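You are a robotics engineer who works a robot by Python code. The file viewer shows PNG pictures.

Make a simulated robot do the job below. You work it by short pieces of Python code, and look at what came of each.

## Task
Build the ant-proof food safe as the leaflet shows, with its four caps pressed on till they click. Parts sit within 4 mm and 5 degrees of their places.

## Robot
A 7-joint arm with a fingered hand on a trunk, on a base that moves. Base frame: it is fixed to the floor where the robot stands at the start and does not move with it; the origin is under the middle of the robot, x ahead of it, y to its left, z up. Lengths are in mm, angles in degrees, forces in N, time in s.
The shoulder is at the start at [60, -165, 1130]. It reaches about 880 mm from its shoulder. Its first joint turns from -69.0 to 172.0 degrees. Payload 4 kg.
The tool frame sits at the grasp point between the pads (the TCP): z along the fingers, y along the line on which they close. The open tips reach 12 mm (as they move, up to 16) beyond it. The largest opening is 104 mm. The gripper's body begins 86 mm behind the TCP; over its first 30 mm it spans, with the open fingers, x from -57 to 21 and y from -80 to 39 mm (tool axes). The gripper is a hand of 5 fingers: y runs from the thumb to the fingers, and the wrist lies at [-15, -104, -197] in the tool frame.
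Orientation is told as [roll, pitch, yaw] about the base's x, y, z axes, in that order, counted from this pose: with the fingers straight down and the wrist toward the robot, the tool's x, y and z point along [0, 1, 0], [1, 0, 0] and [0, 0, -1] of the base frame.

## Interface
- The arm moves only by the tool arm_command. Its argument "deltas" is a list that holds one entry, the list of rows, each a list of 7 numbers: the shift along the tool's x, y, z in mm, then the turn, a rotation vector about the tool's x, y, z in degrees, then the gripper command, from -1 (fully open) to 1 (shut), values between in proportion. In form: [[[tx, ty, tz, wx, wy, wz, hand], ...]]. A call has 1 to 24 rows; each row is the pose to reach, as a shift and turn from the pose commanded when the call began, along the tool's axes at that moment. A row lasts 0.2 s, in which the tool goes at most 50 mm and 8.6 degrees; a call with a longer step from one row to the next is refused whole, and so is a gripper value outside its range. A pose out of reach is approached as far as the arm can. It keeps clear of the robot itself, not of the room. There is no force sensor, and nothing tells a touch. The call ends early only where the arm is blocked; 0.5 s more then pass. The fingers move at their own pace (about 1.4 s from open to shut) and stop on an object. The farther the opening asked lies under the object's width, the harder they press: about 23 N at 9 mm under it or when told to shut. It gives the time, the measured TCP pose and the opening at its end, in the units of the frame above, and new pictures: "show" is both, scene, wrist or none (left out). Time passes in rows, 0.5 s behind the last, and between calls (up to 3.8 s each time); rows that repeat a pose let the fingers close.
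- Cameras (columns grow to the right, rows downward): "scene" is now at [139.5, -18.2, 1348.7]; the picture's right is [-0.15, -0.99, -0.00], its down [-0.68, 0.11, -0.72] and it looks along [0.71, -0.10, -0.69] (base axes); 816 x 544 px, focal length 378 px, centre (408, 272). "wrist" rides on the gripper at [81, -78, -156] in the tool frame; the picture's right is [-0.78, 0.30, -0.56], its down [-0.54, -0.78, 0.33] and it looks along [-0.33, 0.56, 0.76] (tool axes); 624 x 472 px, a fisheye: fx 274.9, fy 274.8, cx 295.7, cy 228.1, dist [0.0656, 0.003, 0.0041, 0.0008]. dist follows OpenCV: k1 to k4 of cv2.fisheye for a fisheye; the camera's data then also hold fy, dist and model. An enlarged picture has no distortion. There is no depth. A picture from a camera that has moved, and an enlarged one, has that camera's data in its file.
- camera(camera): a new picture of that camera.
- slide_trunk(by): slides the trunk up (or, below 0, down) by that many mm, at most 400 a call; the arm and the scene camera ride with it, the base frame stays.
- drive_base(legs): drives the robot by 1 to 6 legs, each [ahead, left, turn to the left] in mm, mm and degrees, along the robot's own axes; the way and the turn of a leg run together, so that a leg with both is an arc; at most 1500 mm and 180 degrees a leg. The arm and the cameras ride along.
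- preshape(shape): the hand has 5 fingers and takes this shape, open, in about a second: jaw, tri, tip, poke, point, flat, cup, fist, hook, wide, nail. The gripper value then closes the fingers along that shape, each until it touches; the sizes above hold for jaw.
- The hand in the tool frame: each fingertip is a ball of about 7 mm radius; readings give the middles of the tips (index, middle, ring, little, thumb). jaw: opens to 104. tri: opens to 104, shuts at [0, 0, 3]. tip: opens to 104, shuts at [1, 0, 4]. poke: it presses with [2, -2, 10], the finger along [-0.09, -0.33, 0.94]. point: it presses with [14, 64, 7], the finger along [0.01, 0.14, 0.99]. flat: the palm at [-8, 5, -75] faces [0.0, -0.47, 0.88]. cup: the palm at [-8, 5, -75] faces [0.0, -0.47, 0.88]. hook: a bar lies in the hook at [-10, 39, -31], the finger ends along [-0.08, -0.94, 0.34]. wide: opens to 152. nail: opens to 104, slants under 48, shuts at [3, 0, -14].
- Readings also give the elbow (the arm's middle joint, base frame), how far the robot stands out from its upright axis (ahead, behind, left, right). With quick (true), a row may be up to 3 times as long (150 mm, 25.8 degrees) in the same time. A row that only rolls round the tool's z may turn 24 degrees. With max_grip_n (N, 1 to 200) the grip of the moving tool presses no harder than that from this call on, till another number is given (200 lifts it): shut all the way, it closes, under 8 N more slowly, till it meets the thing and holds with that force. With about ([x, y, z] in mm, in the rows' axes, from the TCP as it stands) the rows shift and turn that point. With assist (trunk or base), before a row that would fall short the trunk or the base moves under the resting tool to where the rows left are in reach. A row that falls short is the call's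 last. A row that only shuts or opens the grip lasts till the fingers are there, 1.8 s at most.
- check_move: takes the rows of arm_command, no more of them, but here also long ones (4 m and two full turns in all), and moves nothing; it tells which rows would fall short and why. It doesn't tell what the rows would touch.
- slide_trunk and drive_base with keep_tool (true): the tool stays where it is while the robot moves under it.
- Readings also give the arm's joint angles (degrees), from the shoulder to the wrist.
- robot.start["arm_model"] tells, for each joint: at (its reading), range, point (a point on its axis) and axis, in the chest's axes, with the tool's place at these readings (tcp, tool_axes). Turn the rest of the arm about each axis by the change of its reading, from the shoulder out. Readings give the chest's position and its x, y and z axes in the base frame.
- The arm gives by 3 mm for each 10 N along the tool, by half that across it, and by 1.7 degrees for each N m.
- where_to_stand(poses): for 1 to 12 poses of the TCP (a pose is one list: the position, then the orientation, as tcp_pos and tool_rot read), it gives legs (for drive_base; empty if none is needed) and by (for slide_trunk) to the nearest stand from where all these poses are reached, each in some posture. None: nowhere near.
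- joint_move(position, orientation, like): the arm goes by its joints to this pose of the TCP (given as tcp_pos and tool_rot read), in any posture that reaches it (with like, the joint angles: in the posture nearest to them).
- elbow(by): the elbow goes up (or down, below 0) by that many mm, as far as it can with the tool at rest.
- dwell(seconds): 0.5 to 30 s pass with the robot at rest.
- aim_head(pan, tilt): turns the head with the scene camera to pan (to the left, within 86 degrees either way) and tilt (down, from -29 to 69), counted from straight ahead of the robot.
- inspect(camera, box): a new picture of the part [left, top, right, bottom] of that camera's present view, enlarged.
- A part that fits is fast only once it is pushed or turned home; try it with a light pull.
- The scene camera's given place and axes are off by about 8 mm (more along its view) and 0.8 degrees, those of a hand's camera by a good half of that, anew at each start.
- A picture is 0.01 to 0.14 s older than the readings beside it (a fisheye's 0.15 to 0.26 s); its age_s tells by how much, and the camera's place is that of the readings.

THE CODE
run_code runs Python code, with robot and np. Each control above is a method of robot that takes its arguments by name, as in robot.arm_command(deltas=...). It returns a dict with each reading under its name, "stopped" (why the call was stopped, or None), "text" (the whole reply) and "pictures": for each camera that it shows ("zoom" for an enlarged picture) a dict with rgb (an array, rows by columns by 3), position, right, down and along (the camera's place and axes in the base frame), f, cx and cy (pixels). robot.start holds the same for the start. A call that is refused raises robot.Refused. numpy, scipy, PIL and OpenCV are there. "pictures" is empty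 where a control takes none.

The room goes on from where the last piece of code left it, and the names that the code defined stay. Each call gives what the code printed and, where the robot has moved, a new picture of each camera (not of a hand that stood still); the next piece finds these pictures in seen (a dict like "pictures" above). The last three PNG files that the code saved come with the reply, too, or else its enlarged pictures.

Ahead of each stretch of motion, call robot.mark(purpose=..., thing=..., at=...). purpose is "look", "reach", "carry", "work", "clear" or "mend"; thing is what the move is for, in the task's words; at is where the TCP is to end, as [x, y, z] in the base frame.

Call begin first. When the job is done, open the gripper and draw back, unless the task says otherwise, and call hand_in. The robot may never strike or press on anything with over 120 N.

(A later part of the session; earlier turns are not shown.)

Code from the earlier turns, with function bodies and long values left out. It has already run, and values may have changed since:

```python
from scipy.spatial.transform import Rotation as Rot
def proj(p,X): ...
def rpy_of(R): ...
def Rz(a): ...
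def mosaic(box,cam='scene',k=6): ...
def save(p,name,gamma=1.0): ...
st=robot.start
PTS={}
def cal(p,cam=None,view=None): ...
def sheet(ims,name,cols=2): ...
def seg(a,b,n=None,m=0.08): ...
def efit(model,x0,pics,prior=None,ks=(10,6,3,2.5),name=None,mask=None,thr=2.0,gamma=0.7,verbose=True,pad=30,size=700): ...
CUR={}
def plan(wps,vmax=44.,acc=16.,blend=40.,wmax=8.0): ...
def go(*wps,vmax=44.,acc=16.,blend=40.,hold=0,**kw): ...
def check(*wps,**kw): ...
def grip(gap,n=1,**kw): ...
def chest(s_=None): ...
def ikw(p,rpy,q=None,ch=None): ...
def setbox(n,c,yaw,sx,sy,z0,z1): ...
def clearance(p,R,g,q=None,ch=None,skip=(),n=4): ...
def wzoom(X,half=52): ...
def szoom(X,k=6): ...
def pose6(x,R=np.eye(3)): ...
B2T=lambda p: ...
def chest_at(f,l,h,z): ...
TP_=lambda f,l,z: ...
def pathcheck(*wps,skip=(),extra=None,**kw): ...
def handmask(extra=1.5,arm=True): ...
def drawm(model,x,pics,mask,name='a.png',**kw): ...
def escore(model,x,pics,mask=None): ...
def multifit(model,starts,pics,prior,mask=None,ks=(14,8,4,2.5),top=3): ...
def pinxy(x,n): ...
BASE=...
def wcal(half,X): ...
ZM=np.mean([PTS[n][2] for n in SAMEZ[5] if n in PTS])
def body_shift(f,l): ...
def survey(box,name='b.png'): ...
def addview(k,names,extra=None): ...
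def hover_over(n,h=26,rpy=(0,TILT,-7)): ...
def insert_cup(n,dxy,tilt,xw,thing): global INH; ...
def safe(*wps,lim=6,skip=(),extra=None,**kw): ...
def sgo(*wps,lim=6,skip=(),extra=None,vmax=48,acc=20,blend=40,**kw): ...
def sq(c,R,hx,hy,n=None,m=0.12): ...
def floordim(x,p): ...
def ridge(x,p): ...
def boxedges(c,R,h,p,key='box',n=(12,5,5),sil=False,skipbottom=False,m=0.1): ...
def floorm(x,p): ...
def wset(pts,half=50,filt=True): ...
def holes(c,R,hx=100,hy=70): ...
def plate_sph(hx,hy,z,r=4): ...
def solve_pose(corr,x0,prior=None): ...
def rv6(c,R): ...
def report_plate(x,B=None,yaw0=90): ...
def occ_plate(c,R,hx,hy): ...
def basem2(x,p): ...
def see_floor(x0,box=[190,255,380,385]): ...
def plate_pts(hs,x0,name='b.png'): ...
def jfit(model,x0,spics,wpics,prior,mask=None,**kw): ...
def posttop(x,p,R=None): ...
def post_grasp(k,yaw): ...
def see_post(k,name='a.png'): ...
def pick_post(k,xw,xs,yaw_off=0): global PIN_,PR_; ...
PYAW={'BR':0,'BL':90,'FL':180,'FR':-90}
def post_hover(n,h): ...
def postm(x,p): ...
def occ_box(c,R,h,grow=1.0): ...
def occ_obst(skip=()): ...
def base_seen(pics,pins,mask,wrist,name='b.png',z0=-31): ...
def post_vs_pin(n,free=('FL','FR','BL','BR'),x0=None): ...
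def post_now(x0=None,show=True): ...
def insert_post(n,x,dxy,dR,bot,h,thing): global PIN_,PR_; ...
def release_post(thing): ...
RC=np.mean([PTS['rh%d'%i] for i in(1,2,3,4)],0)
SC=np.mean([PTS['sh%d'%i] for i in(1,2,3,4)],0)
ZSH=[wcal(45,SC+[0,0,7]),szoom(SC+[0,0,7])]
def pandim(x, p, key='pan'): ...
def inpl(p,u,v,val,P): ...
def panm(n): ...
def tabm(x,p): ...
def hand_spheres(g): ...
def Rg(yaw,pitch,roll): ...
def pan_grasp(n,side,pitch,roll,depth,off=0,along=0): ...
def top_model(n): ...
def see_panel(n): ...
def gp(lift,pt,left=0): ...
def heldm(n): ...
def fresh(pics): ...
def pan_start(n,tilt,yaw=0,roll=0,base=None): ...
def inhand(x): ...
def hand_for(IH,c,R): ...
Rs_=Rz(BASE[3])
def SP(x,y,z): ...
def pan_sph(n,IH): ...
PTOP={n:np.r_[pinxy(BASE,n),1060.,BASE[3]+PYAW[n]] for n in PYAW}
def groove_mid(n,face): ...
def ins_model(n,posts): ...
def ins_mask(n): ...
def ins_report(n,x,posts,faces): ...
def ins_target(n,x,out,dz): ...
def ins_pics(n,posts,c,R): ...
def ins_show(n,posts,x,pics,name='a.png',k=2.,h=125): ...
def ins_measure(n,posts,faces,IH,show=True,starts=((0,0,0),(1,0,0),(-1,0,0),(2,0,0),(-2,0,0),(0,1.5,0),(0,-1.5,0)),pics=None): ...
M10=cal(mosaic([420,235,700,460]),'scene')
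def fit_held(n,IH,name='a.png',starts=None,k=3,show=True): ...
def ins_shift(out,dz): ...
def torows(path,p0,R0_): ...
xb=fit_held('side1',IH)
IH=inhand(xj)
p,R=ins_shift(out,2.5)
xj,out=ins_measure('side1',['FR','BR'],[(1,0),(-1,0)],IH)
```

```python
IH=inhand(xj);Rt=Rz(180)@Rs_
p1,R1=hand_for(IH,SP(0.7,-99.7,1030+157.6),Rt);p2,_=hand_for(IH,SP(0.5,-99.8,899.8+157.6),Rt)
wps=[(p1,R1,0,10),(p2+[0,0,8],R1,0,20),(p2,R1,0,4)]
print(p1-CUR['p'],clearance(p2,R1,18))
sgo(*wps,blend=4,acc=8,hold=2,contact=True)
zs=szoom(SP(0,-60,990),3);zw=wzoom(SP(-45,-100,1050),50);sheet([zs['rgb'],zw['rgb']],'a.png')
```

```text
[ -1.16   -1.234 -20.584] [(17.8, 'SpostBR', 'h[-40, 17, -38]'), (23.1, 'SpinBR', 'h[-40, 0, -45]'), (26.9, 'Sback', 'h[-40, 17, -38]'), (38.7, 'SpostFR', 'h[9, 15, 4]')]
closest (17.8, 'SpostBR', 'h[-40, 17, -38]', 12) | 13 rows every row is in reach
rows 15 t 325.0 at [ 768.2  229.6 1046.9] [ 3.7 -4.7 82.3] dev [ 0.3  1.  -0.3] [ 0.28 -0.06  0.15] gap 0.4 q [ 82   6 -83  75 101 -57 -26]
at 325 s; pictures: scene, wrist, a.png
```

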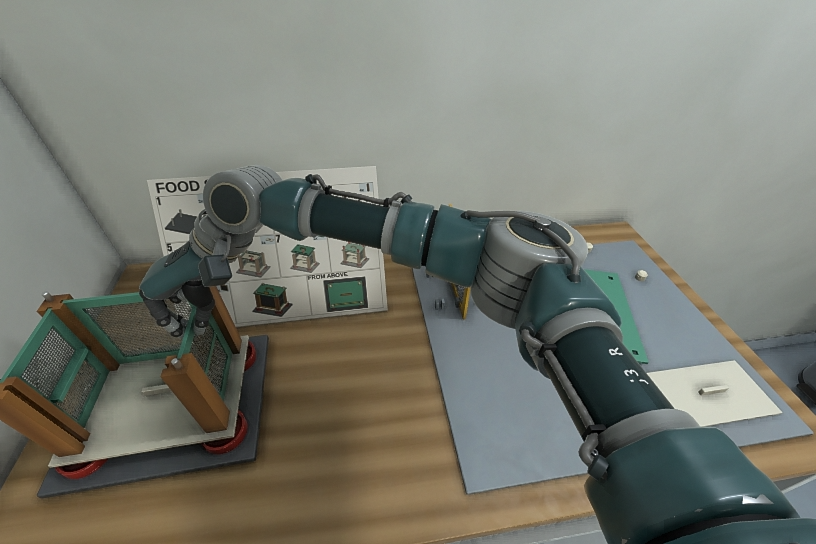

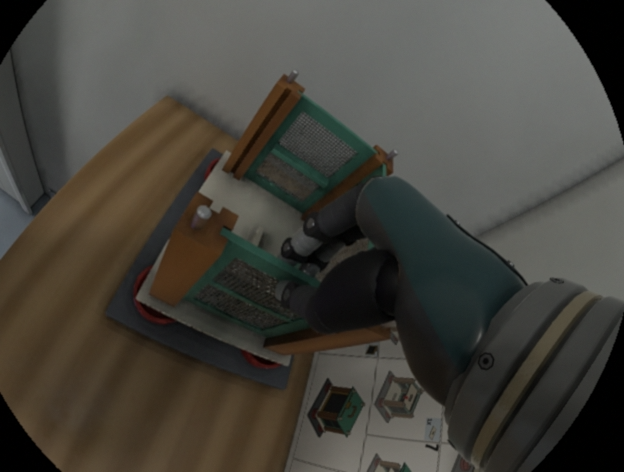

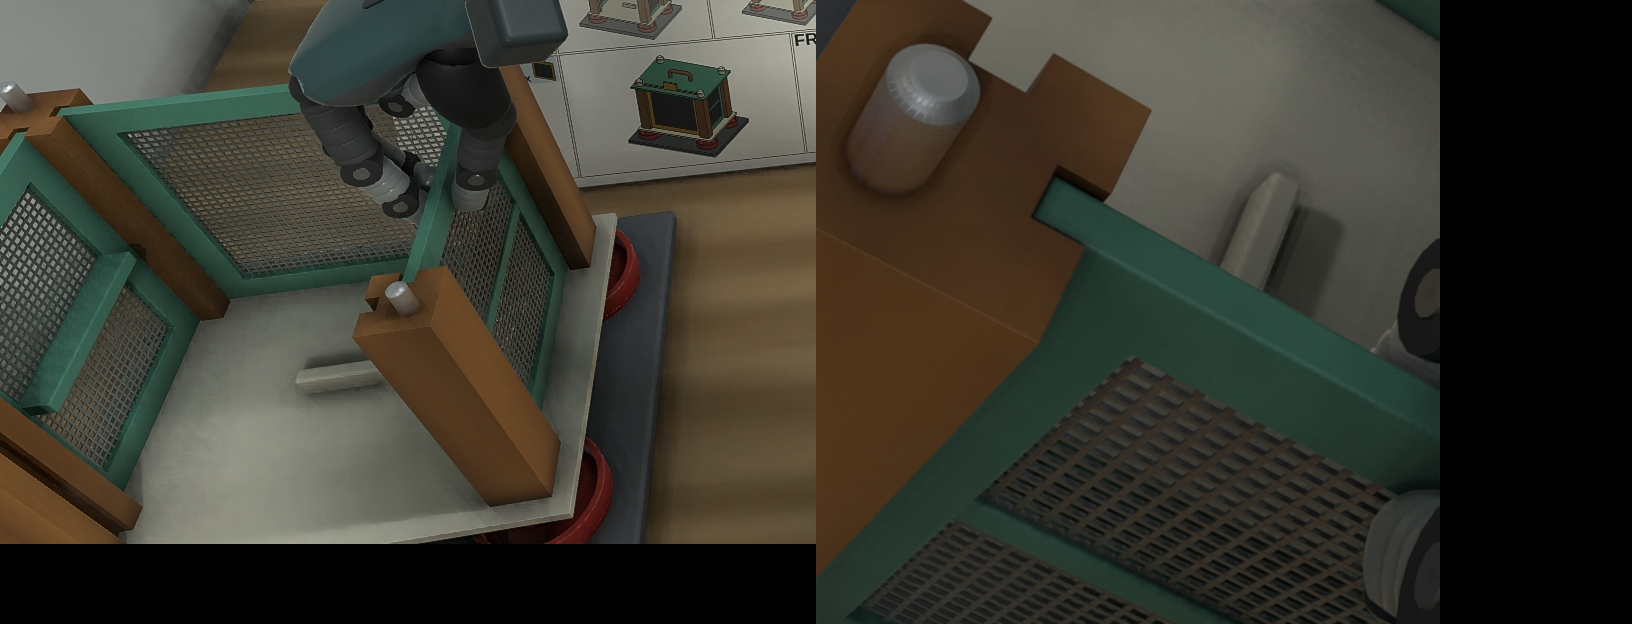

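```python
setbox('Sright',SP(0,-100,0),BASE[3],119,5.1,900,1058)
print(SC,[PTS[k] for k in('sh1','sh2','sh3','sh4')])
def shelfm0(x,p):
    # x: cx,cy,yaw,hx,hy,t,rx,ry,rh
    R=Rz(x[2]);c=np.array([x[0],x[1],ZM+x[5]/2])
    L=boxedges(c,R,np.array([x[3],x[4],x[5]/2]),p,key='sp',n=(24,40,2),m=0.04)
    return L+boxedges(c+[0,0,x[5]/2+x[8]/2],R,np.array([x[6],x[7],x[8]/2]),p,key='sr',n=(4,14,5),m=0.15)
zc=[szoom(np.r_[SC[:2],862]+Rz(-7)@[0,d,0],6) for d in(-50,50)]
x0=[SC[0],SC[1],-7,53.5,95.5,3,4,25,14]
pics=fresh(zc+[M10])
hm=handmask(8)
xs=efit(shelfm0,x0,pics,prior=[5,5,3,2,2,1,1,2,2],ks=(14,8,4,2.5),mask=lambda x,p,X,i:hm(x,p,X,i) if i<2 else proj(p,X)[:,0]<1480,name='a.png',size=800)
print(M10['rgb'].shape)
```

```text
[ 546.385 -589.729  862.917] [array([ 610.56 , -502.259,  862.968]), array([ 587.461, -690.274,  862.964]), array([ 482.16 , -676.738,  862.88 ]), array([ 505.359, -489.644,  862.856])]
fit [ 547.35 -592.66   -6.84   53.58   95.8     0.25    3.94   23.64   13.39] sd [0.06 0.17 0.04 0.05 0.12 0.2  0.05 0.15 0.17] n [202, 186, 217] med 0.29 in 0.94
(1600, 2376, 3)
at 325 s; pictures: a.png
```

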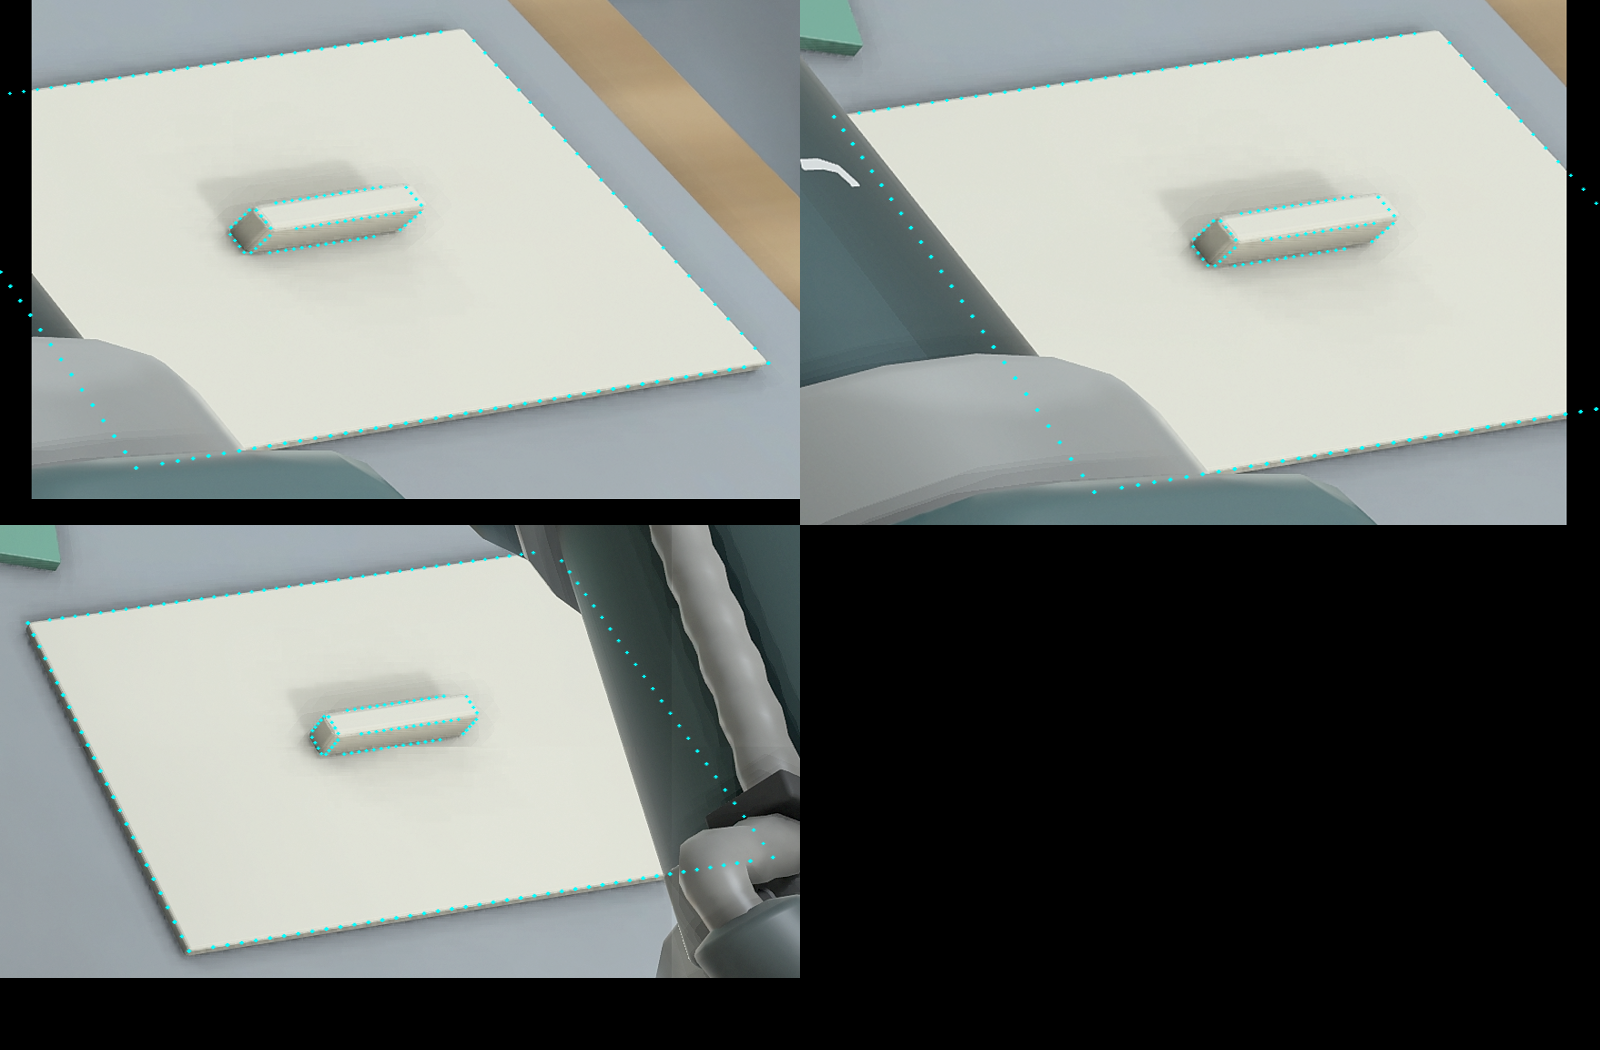

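```python
def rect(c,R,hx,hy,n=(24,40),m=0.04):
    P=[c+R@[a*hx,b*hy,0] for a,b in((1,1),(-1,1),(-1,-1),(1,-1))]
    return [seg(P[i],P[(i+1)%4],n=n[i%2],m=m) for i in range(4)]
def shelfm1(x,p):
    R=Rz(x[2]);c=np.array([x[0],x[1],x[5]])
    return rect(c,R,x[3],x[4])+boxedges(c+[0,0,x[8]/2],R,np.array([x[6],x[7],x[8]/2]),p,key='sr',n=(4,14,5),m=0.2)
print(type(ZSH),len(ZSH))
def mk_(x,p,X,i):
    uv=proj(p,X)
    if i==0:return uv[:,0]>240
    if i==1:return uv[:,0]>430
    if i==2:return uv[:,0]<proj(p,np.r_[SC[:2],862]+Rz(-7)@[0,-55,0])[0]
    return np.ones(len(X),bool)
pics=fresh(zc+[M10]+list(ZSH))
xs=efit(shelfm1,[546.4,-589.7,-6.9,53.5,95.5,862.9,4,24,13],pics,prior=[5,5,3,2,2,2,1,2,2],ks=(8,4,2.5),mask=mk_,name='a.png',size=600)
print([p['position'].round() for p in pics])
```

```text
<class 'list'> 2
fit [ 545.97 -588.95   -6.84   53.25   94.67  864.02    3.9    23.87   13.43] sd [0.03 0.11 0.04 0.04 0.08 0.11 0.04 0.12 0.15] n [116, 126, 154, 93, 195] med 0.26 in 0.92
[array([ 367.,   35., 1476.]), array([ 367.,   35., 1476.]), array([ 350., -133., 1479.]), array([ 565., -581., 1201.]), array([ 318.,  -66., 1484.])]
at 325 s; pictures: a.png
```

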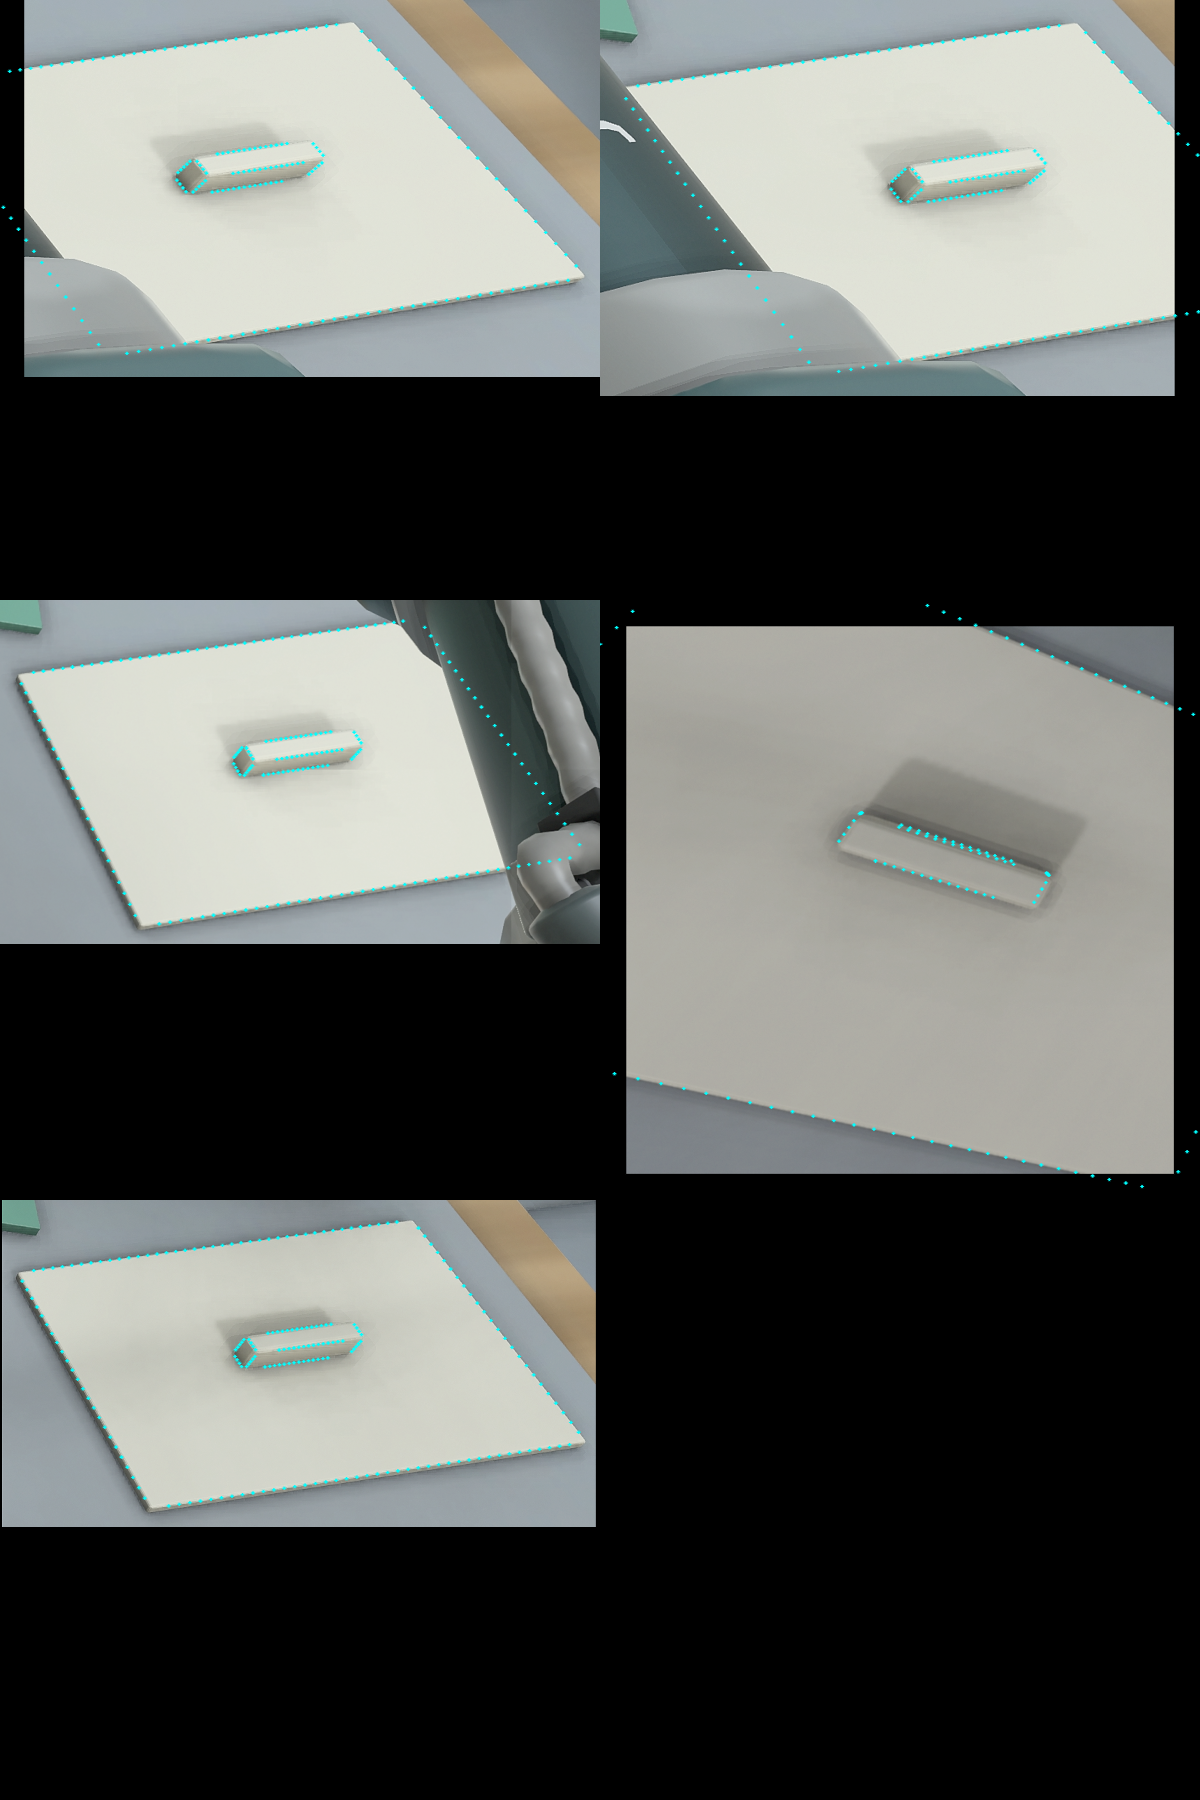

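```python
SH=xs.copy()
def ledgem(x,p):
    # x: ztop, depth, halflen, thick, dy, dx
    c=SP(x[5],97.45+x[4]-x[1]/2,x[0]-x[3]/2)
    L=boxedges(c,Rs_,np.array([x[2],x[1]/2,x[3]/2]),p,key='lg',n=(20,5,3),m=0.12);return L
zl=[szoom(SP(0,92,980),6),wcal(40,SP(0,92,980))]
mkl=lambda x,p,X,i:handmask(2)(x,p,X,i)&occ_obst(skip=('Sleft',))(x,p,X,i)
xl=multifit(ledgem,[[z,d,52,6,0,0] for z in(974,977,980,983,986) for d in(10,13)],zl,[4,3,3,2,.5,.5],mkl,ks=(10,6,4,2.5));drawm(ledgem,xl,zl,mkl,size=600)
RS=Rg(SH[2]-2,-6,0);GS=np.r_[SH[:2],SH[5]+8.3]-RS@[0,0,3.5]
RP=Rz(BASE[3]-SH[2])@RS
for f,l,z in[(221,94,1262),(221,150,1262),(221,200,1262),(221,260,1262),(188,200,1262)]:
    ch=chest_at(f,l,0,z);o,C=ch
    r=[ikw(GS,RS,ch=ch,q=[60,60,-70,80,70,-60,0])]+[ikw(SP(0,0,zz),RP,ch=ch,q=[95,2,-99,82,57,-88,81]) for zz in(1110,990)]
    print(f,l,z,[(a[0].round(),round(a[1],1),round((o+C@a[3])[2])) for a in r])
```

```text
[np.float64(3.1), np.float64(2.97), np.float64(2.95), np.float64(2.93), np.float64(2.85), np.float64(2.85), np.float64(2.77), np.float64(2.74)]
fit [973.24  12.4   51.76   6.75   0.11   0.16] sd [0.24 0.17 0.14 0.14 0.31 0.16] n [42, 73] med 0.27 in 0.9
221 94 1262 [(array([  82.,   95., -122.,   76.,  157.,  -19.,  -70.]), np.float64(0.1), 1255), (array([ 96., -19., -90.,  72.,  53., -88.,  92.]), np.float64(10.4), 1294), (array([ 75., -19., -90.,  70.,  32., -86.,  91.]), np.float64(10.9), 1182)]
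221 150 1262 [(array([ 103.,   92., -143.,   64.,  160.,  -26.,  -73.]), np.float64(7.4), 1248), (array([102., -13., -96.,  80.,  61., -86.,  97.]), np.float64(0.0), 1331), (array([ 80., -13., -94.,  78.,  38., -89.,  95.]), np.float64(0.0), 1202)]
221 200 1262 [(array([  4.,  64.,  16.,  37.,  97., -58., -65.]), np.float64(0.0), 1120), (array([105.,  -5., -99.,  90.,  62., -85., 100.]), np.float64(0.0), 1346), (array([ 83.,  -5., -97.,  89.,  40., -88.,  99.]), np.float64(0.0), 1216)]
221 260 1262 [(array([ 37.,  66., -15.,   7., 108., -58., -84.]), np.float64(15.2), 1161), (array([ 107.,    5., -101.,  101.,   62.,  -84.,  101.]), np.float64(0.0), 1357), (array([ 85.,   5., -99.,  99.,  40., -87., 101.]), np.float64(0.0), 1228)]
188 200 1262 [(array([ 22.,  59.,  20.,  29.,  78., -62., -68.]), np.float64(0.0), 1114), (array([102.,  -5., -97.,  84.,  59., -84.,  94.]), np.float64(0.0), 1330), (array([ 81.,  -5., -94.,  83.,  38., -86.,  93.]), np.float64(0.0), 1206)]
at 325 s; pictures: a.png
```

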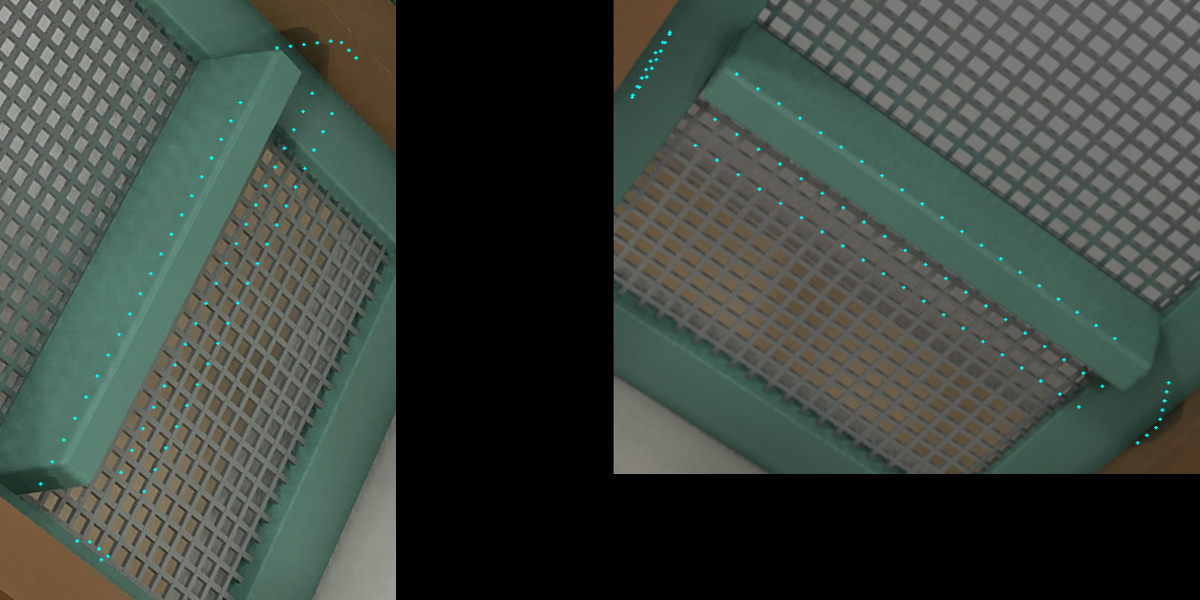

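```python
fresh(zl);xl=multifit(ledgem,[[z,d,h,6,0,0] for z in(980,983,986,989) for d in(9,12) for h in(42,45)],zl,[4,3,3,2,.5,.5],mkl,ks=(10,6,4,2.5));drawm(ledgem,xl,zl,mkl,size=500)
```

```text
[np.float64(3.23), np.float64(3.17), np.float64(3.01), np.float64(3.01), np.float64(2.97), np.float64(2.96), np.float64(2.96), np.float64(2.9)]
fit [982.97  11.64  42.64   6.55   0.64  -0.01] sd [0.25 0.18 0.11 0.2  0.29 0.16] n [75, 42] med 0.42 in 0.84
at 325 s; pictures: a.png
```

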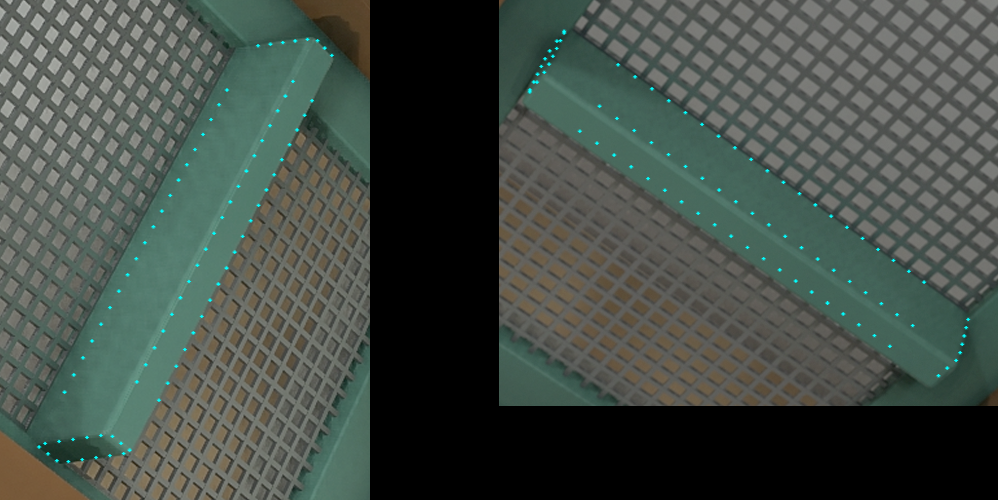

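```python
p0=CUR['p'].copy()
setbox('roof',RC,-24.5,250,190,859,866)
wps=[(p0+[0,0,42],None,18,20),(p0+[-10,-40,80],Rz(-10)@CUR['R'],20),(TP_(720,-130,1090),Rg(35,-6,0),22),(GS+[0,0,70],RS,22),(GS+[0,0,25],RS,22,20)]
CUR['gap']=18
try:
    pathcheck(*wps,skip=('Sright',),blend=50,vmax=46,acc=18)
    check(*wps[:-1],(GS,RS,22),blend=50,vmax=46,acc=18)
finally:CUR['gap']=0
q=st['joint angles'];o,C=chest()
for (p,R,g) in plan(wps,46,18,50)[::2]:
    q,e,er,el=ikw(p,R,q=q);print(B2T(p).round(),round(p[2]),q.round(),round(e,1),B2T(o+C@el).round(),round((o+C@el)[2]))
```

```text
[(28.5, 'SpinBR', 'h[-40, 17, -38]', 0), (31.0, 'SpostBR', 'h[-40, 17, -38]', 0), (38.1, 'Sback', 'h[-40, 17, -38]', 0), (38.8, 'SpostFR', 'h[9, 16, 4]', 0)]
26 rows: every row is in reach
fingertips at the last pose, as now bent (base frame): [[553.0, -579.0, 896.0], [550.0, -598.0, 896.0], [531.0, -612.0, 963.0], [526.0, -623.0, 968.0], [537.0, -587.0, 895.0]]
26 rows: every row is in reach
fingertips at the last pose, as now bent (base frame): [[553.0, -579.0, 871.0], [550.0, -598.0, 871.0], [531.0, -612.0, 938.0], [526.0, -623.0, 943.0], [537.0, -587.0, 870.0]]
[735. 320.] 1061 [ 79.   6. -75.  75.  96. -63. -24.] 0.0 [619. -83.] 1197
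[734. 309.] 1099 [ 83.   8. -74.  79.  97. -64. -19.] 0.0 [621. -96.] 1219
[729. 238.] 1123 [ 84.  21. -73.  94.  91. -64.  -4.] 0.0 [ 607. -172.] 1229
[727. 148.] 1115 [ 82.  36. -71. 106.  89. -63.   1.] 0.0 [ 567. -252.] 1221
[725.  57.] 1107 [ 78.  50. -68. 113.  88. -62.   2.] 0.0 [ 510. -318.] 1216
[722. -33.] 1099 [ 72.  64. -62. 116.  89. -61.  -1.] 0.0 [ 443. -365.] 1213
[ 718. -123.] 1088 [ 58.  75. -51. 116.  91. -58.  -6.] 0.0 [ 374. -393.] 1215
[ 699. -206.] 1062 [ 15.  88. -15. 115.  95. -48. -11.] 0.0 [ 306. -407.] 1245
[ 676. -289.] 1031 [ 55.  99. -66. 111. 103. -36. -18.] 0.0 [ 259. -406.] 1283
[ 653. -371.] 1001 [ 63. 103. -81. 104. 110. -31. -26.] 0.0 [ 232. -403.] 1286
[ 631. -453.] 970 [ 71. 104. -94.  94. 118. -28. -35.] 0.0 [ 222. -401.] 1276
[ 614. -512.] 944 [  78.  103. -104.   84.  126.  -27.  -41.] 0.0 [ 225. -403.] 1264
[ 612. -519.] 910 [  81.  100. -113.   80.  136.  -23.  -51.] 0.0 [ 239. -405.] 1256
at 325 s; pictures: scene, wrist
```

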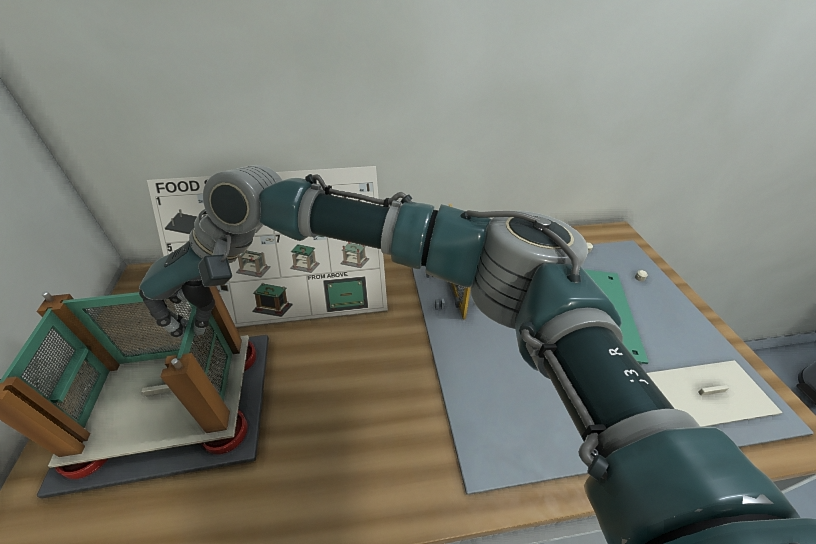

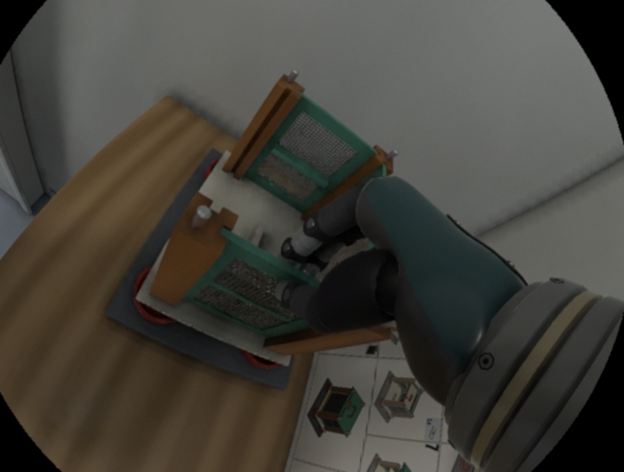

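```python
robot.mark(purpose='clear',thing='side panel',at=(p0+[0,0,60]).round(0).tolist())
grip(18,contact=True)
robot.mark(purpose='reach',thing='shelf',at=GS.round(0).tolist())
go(*wps,blend=50,vmax=46,acc=18,hold=3)
zs=szoom(SP(0,0,1000),3);save(zs,'b.png')
def shelfm(x,p):
    c,R=pose6(x)
    return rect(c,R,53.25,94.7)+boxedges(c+R@[0,0,6.7],R,np.array([3.9,23.9,6.7]),p,key='sr',n=(4,14,5),m=0.2)
x0=np.r_[SH[0],SH[1],SH[5],0,0,SH[2]];c,R=pose6(x0)
zw=wset([c+R@[0,70,0],c+R@[0,-70,0],c+R@[0,10,5]],64);hm=handmask(2)
xw=multifit(shelfm,[x0+[*d,0,0,0,0] for d in((0,0),(2,0),(-2,0),(0,2),(0,-2))],zw,[4,4,1,.05,.05,2],hm,ks=(16,8,4,2.5));drawm(shelfm,xw,zw,hm,size=450)
```

```text
rows 1 t 326.5 at [ 768.2  229.6 1046.9] [ 3.7 -4.7 82.3] dev [-1.1  0.4 -1. ] [0.22 0.06 0.17] gap 16.5 q [ 82   6 -83  74 101 -57 -26]
rows 29 t 333.6 at [ 546.2 -587.8  899. ] [ 0.  -5.9 -8.6] dev [ 0.6  1.1 -1.8] [0.03 0.08 0.2 ] gap 20.0 q [  83   99 -116   81  136  -21  -51]
[np.float64(2.26), np.float64(2.25), np.float64(2.25), np.float64(2.25), np.float64(2.2)]
fit [ 545.72 -589.12  863.5    -0.02    0.     -6.91] sd [0.1  0.06 0.19 0.05 0.05 0.07] n [54, 41, 55] med 0.48 in 0.91
at 334 s; pictures: scene, wrist, b.png, a.png
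```

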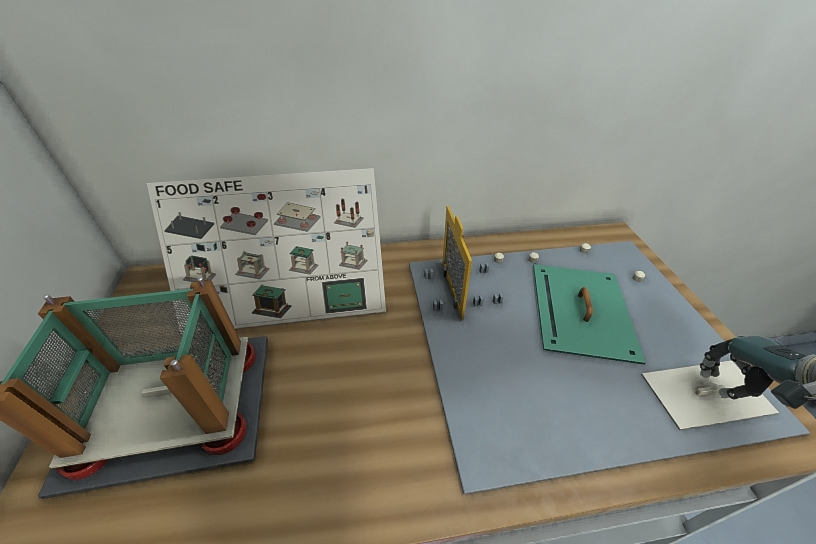

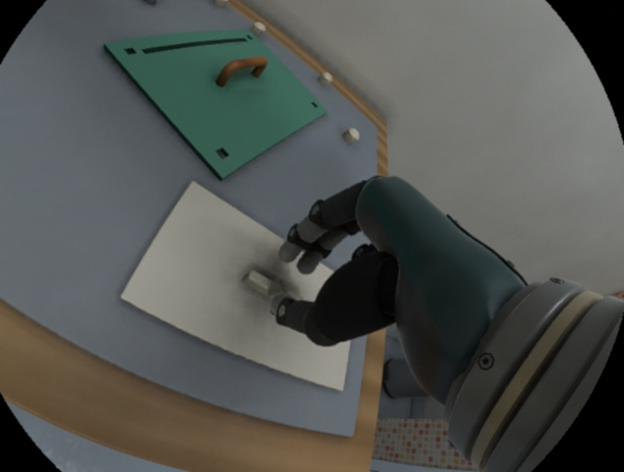

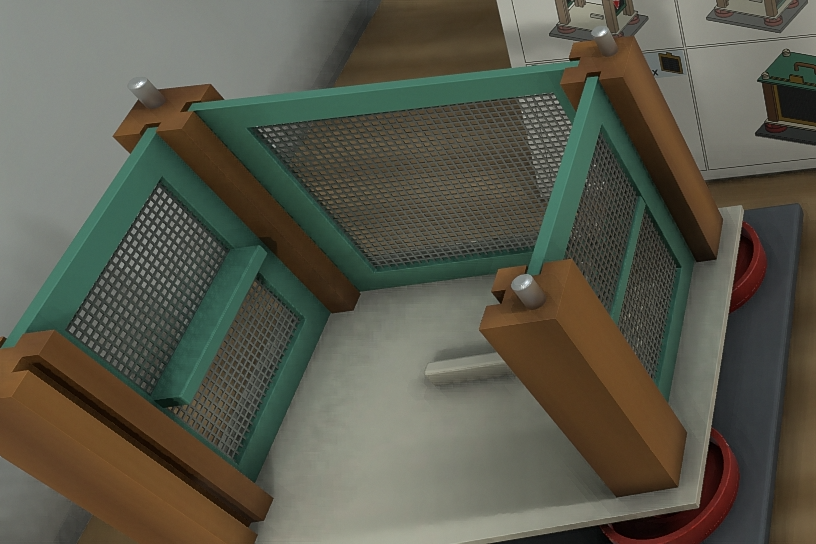

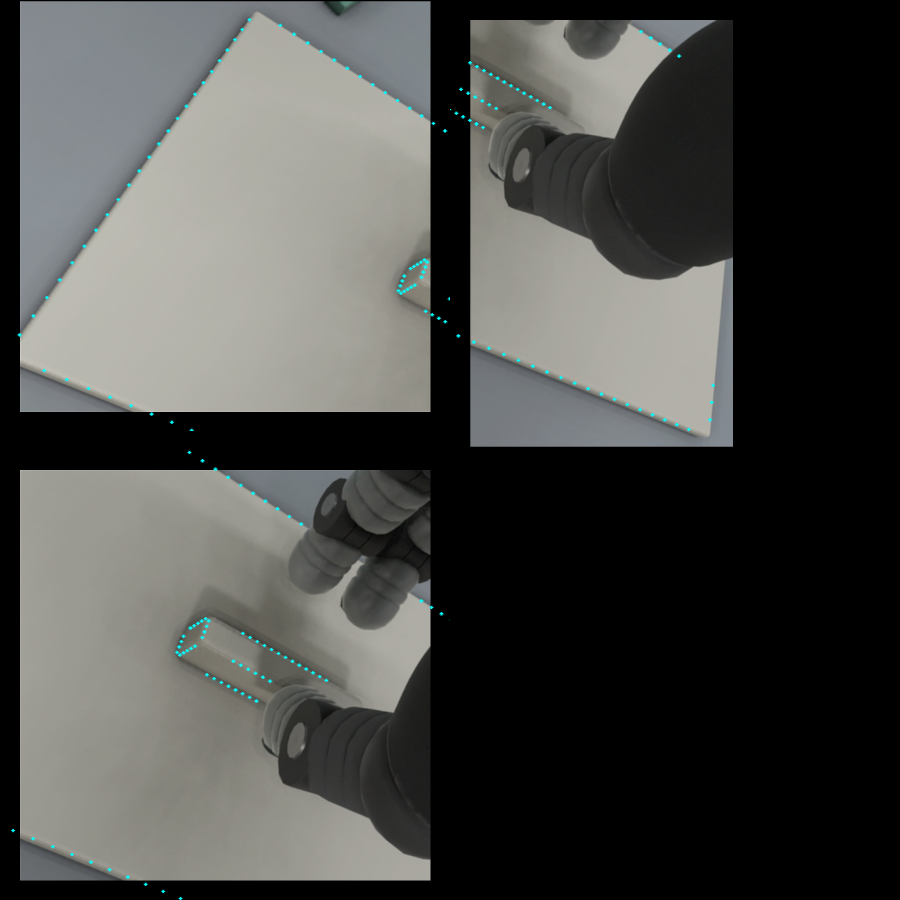

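```python
M11=cal(mosaic([480,235,660,370]),'scene')
WROOF=wset([np.r_[RC[:2],885]],40)+wset([PTS[k] for k in('rh1','rh2','rh3','rh4')],32)
print(st['fingertips'])
GS=np.r_[(SH[:2]+xw[:2])/2,875.3]-(RS@[0,0,3.5])*[1,1,0]
go((GS,RS,19),vmax=10,acc=6,hold=1)
grip(0,max_grip_n=15,contact=True)
print(st['fingertips'])
z=wzoom(GS,50);zs=szoom(GS,6)
sheet([z['rgb'],zs['rgb']],'a.png')
```

```text
[[8.9, 16.9, 4.7], [-9.3, 18.3, 3.7], [-24.5, -7.5, -55.5], [-36.7, -8.0, -62.5], [-0.7, -18.9, 2.7]]
rows 5 t 334.7 at [ 545.4 -589.1  875.9] [ 0.1 -6.2 -9. ] dev [-0.2 -0.2  1.2] [ 0.05 -0.34 -0.36] gap 18.6 q [  87   97 -124   78  148  -18  -62]
rows 1 t 335.8 at [ 545.4 -589.1  875.9] [ 0.1 -6.2 -9. ] dev [-2.  -1.7  1. ] [-0.05  0.   -0.12] gap 3.5 q [  87   97 -124   78  148  -18  -62]
[[8.7, 10.0, 3.5], [-9.3, 11.4, 3.1], [-24.5, -7.5, -55.5], [-36.7, -8.0, -62.5], [0.0, -8.7, 2.8]]
at 336 s; pictures: scene, wrist, a.png
```

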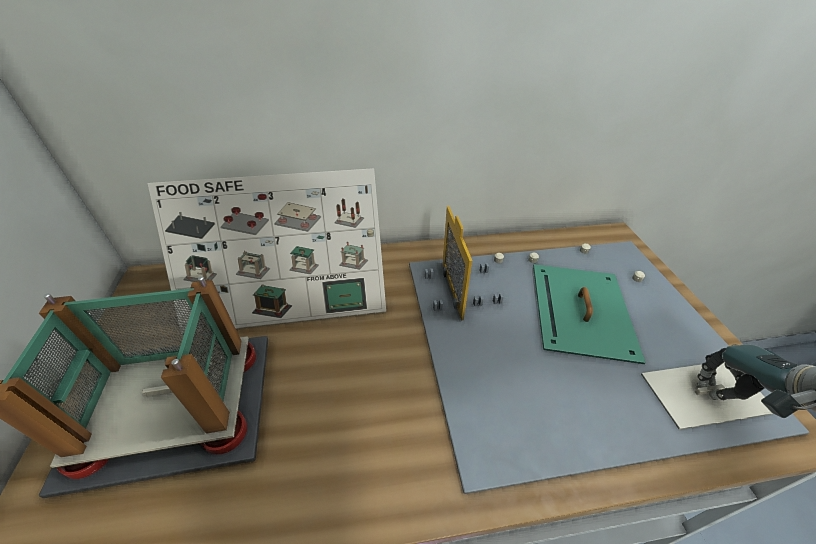

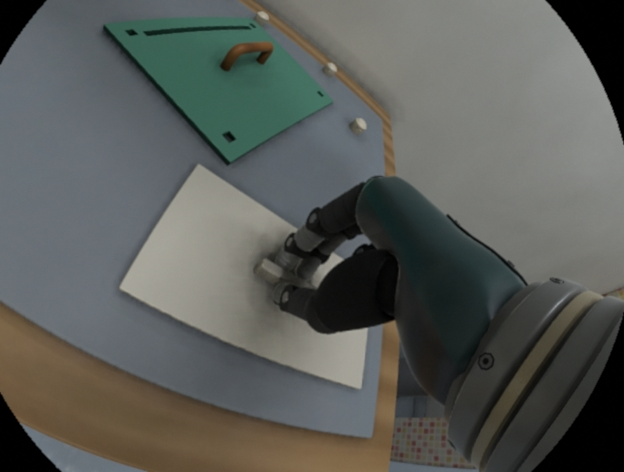

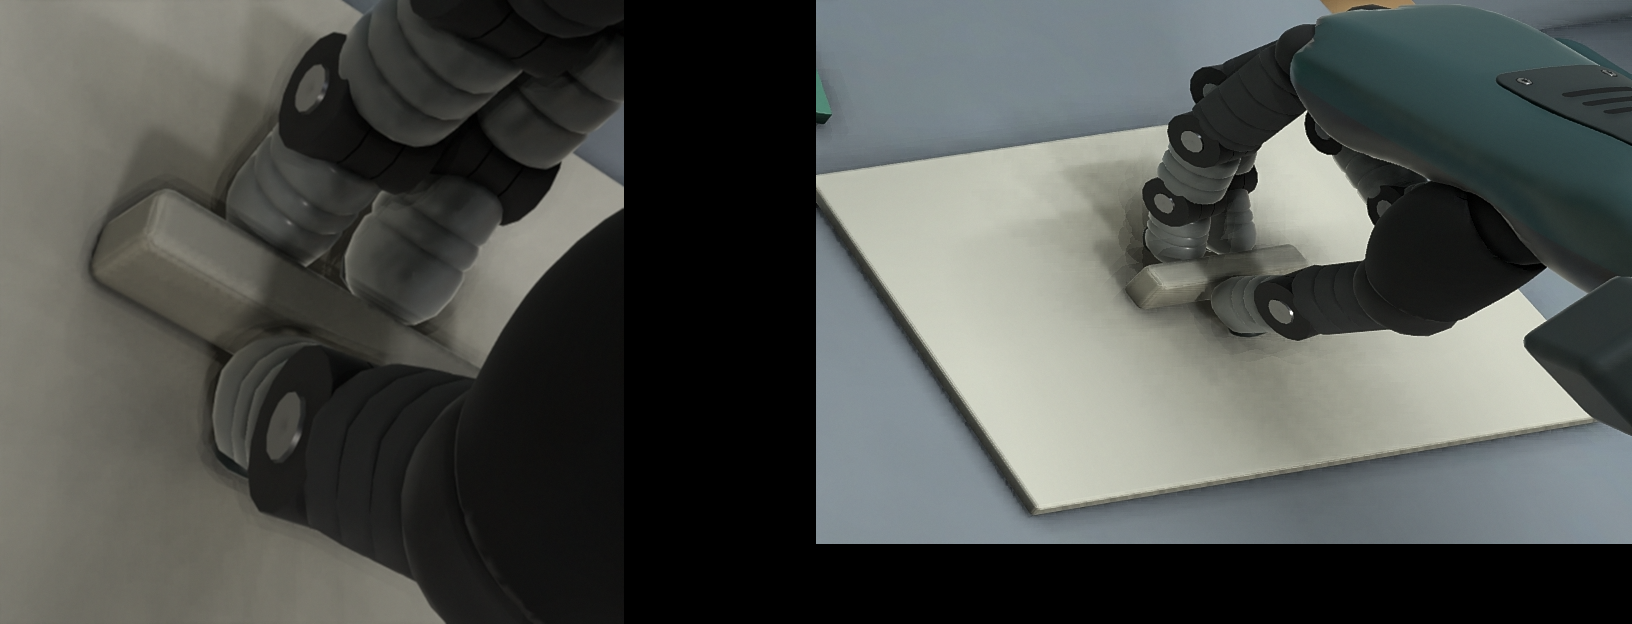

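```python
def fit_plate(model,IH,pts,spts,starts,name='a.png',k=4,half=64,mask=None,prior=(2,2,2,3,3,3)):
    c=CUR['p']+CUR['R']@IH[0];R=CUR['R']@IH[1];hm=mask or handmask(2)
    zs=[szoom(c+R@q,k) for q in spts];zw=wset([c+R@q for q in pts],half);pics=zs+zw;res=[]
    for s in starts:
        fresh(pics);x=efit(model,pan_start(None,*s,base=(c,R)),pics,prior=prior,ks=(20,10,5,2.5),mask=hm,verbose=False);res.append((escore(model,x,pics,hm),x))
    res.sort(key=lambda r:-r[0]);print([round(float(r[0]),2) for r in res]);fresh(pics)
    x=efit(model,res[0][1],pics,prior=prior,ks=(4,2.5),mask=hm)
    if name:drawm(model,x,pics[:4],hm,name=name,size=420)
    J=inhand(x);print('in hand',J[0].round(1),'change',(J[0]-IH[0]).round(1),Rot.from_matrix(IH[1].T@J[1]).as_rotvec(degrees=True).round(2))
    return x
IH=inhand(xw)
pH=SP(0,0,1110)
robot.mark(purpose='carry',thing='shelf',at=SP(0,0,994).round(0).tolist())
go((CUR['p']+[0,6,35],None,0),vmax=12,acc=5,hold=3)
SHP=[[0,70,0],[0,-70,0],[30,0,0]];ST=[(a,y,r) for a in(0,) for y in(-4,-2,0,2,4) for r in(-4,0,4)]
xs_=fit_plate(shelfm,IH,SHP,[[0,0,0]],ST)
```

```text
rows 9 t 337.8 at [ 545.1 -583.2  910.9] [ 0.1 -6.2 -9.1] dev [-0.6 -0.1 -0.1] [ 0.02 -0.04 -0.13] gap 5.5 q [  80  101 -112   84  132  -20  -47]
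[2.67, 2.67, 2.67, 2.67, 2.67, 2.67, 2.66, 2.66, 2.65, 2.65, 2.65, 2.65, 2.64, 2.62, 2.61]
fit [ 545.08 -582.27  898.21   -0.61    0.01   -5.5 ] sd [0.08 0.06 0.12 0.11 0.15 0.07] n [132, 40, 28, 47] med 0.51 in 0.81
in hand [ 0.9 -1.6 12.6] change [ 0.8 -0.6  0.2] [-0.6  -0.01  1.48]
at 338 s; pictures: scene, wrist, a.png
```

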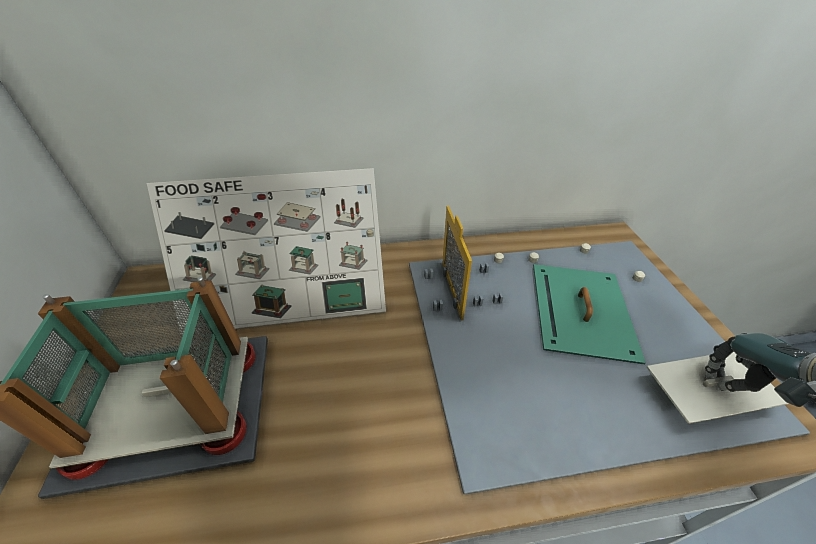

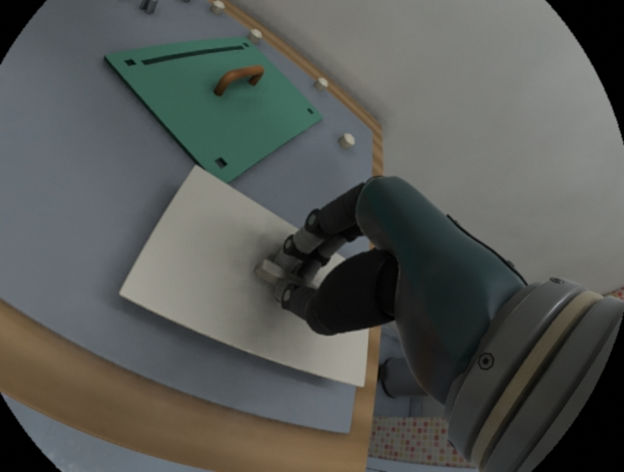

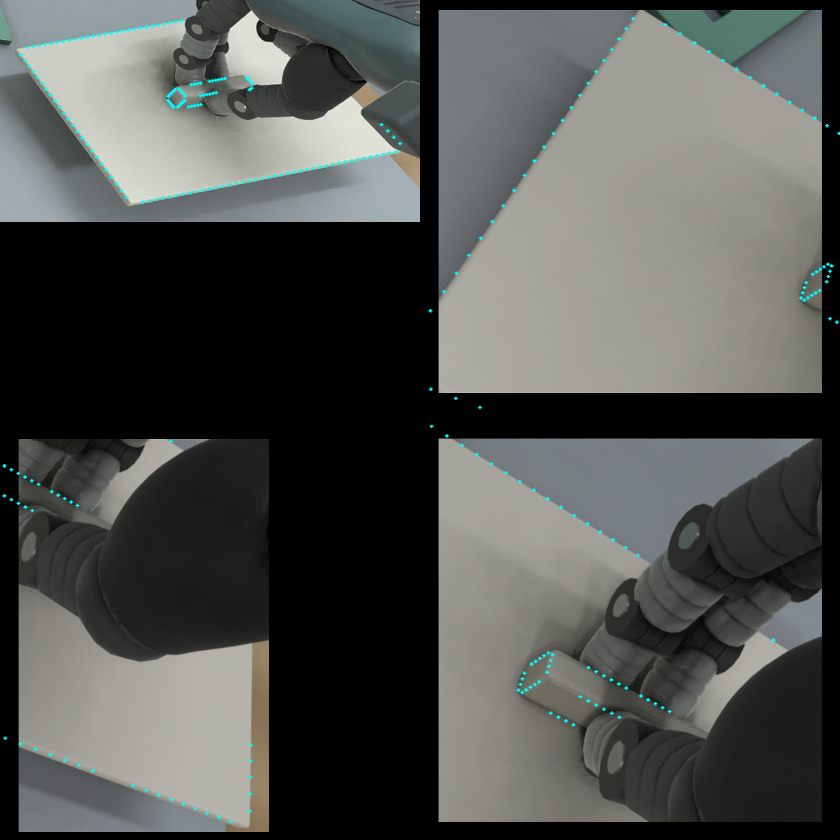

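```python
IH=inhand(xs_)
def plate_held(IH,hx,hy,t=4):
    return [(*(IH[0]+IH[1]@np.array([x,y,-t/2])),t/2+1) for x,y,_,_ in plate_sph(hx,hy,0)]
pH,RH=hand_for(IH,SP(0,0,1098),Rs_);print(B2T(pH),pH[2],rpy_of(RH))
STAND=(221,230);pre=pH+body_shift(*STAND)
wps=[(TP_(640,-470,975),None,0),(TP_(705,-130,1090),RH,0),(TP_(730,130,1112),RH,0),(pre,RH,0)]
sgo(*wps,extra=plate_held(IH,53.5,95),vmax=42,acc=9,blend=70,lim=10)
xs_=fit_plate(shelfm,IH,SHP,[[0,0,0]],[(0,0,0),(0,2,0),(0,-2,0)])
```

```text
[733.448 419.084] 1110.681737432313 [ 0.685 -6.143 -9.191]
closest (19.2, 'SpinFR', 'held', 21) | 26 rows every row is in reach
rows 26 t 344.3 at [ 761.2  192.8 1110. ] [ 0.7 -6.1 -9.3] dev [-0.8 -0.2 -0.7] [ 0.02  0.09 -0.09] gap 4.2 q [  88   -1  -82   96   45 -102   91]
[2.29, 2.29, 2.29]
fit [ 762.33  193.72 1094.56    0.79   -1.98   -5.97] sd [0.12 0.08 0.19 0.19 0.12 0.12] n [69, 37, 19, 39] med 0.46 in 0.77
in hand [ 0.9 -0.6 15.5] change [0.  0.9 2.9] [ 0.87 -2.03 -0.37]
at 344 s; pictures: scene, wrist, a.png
```

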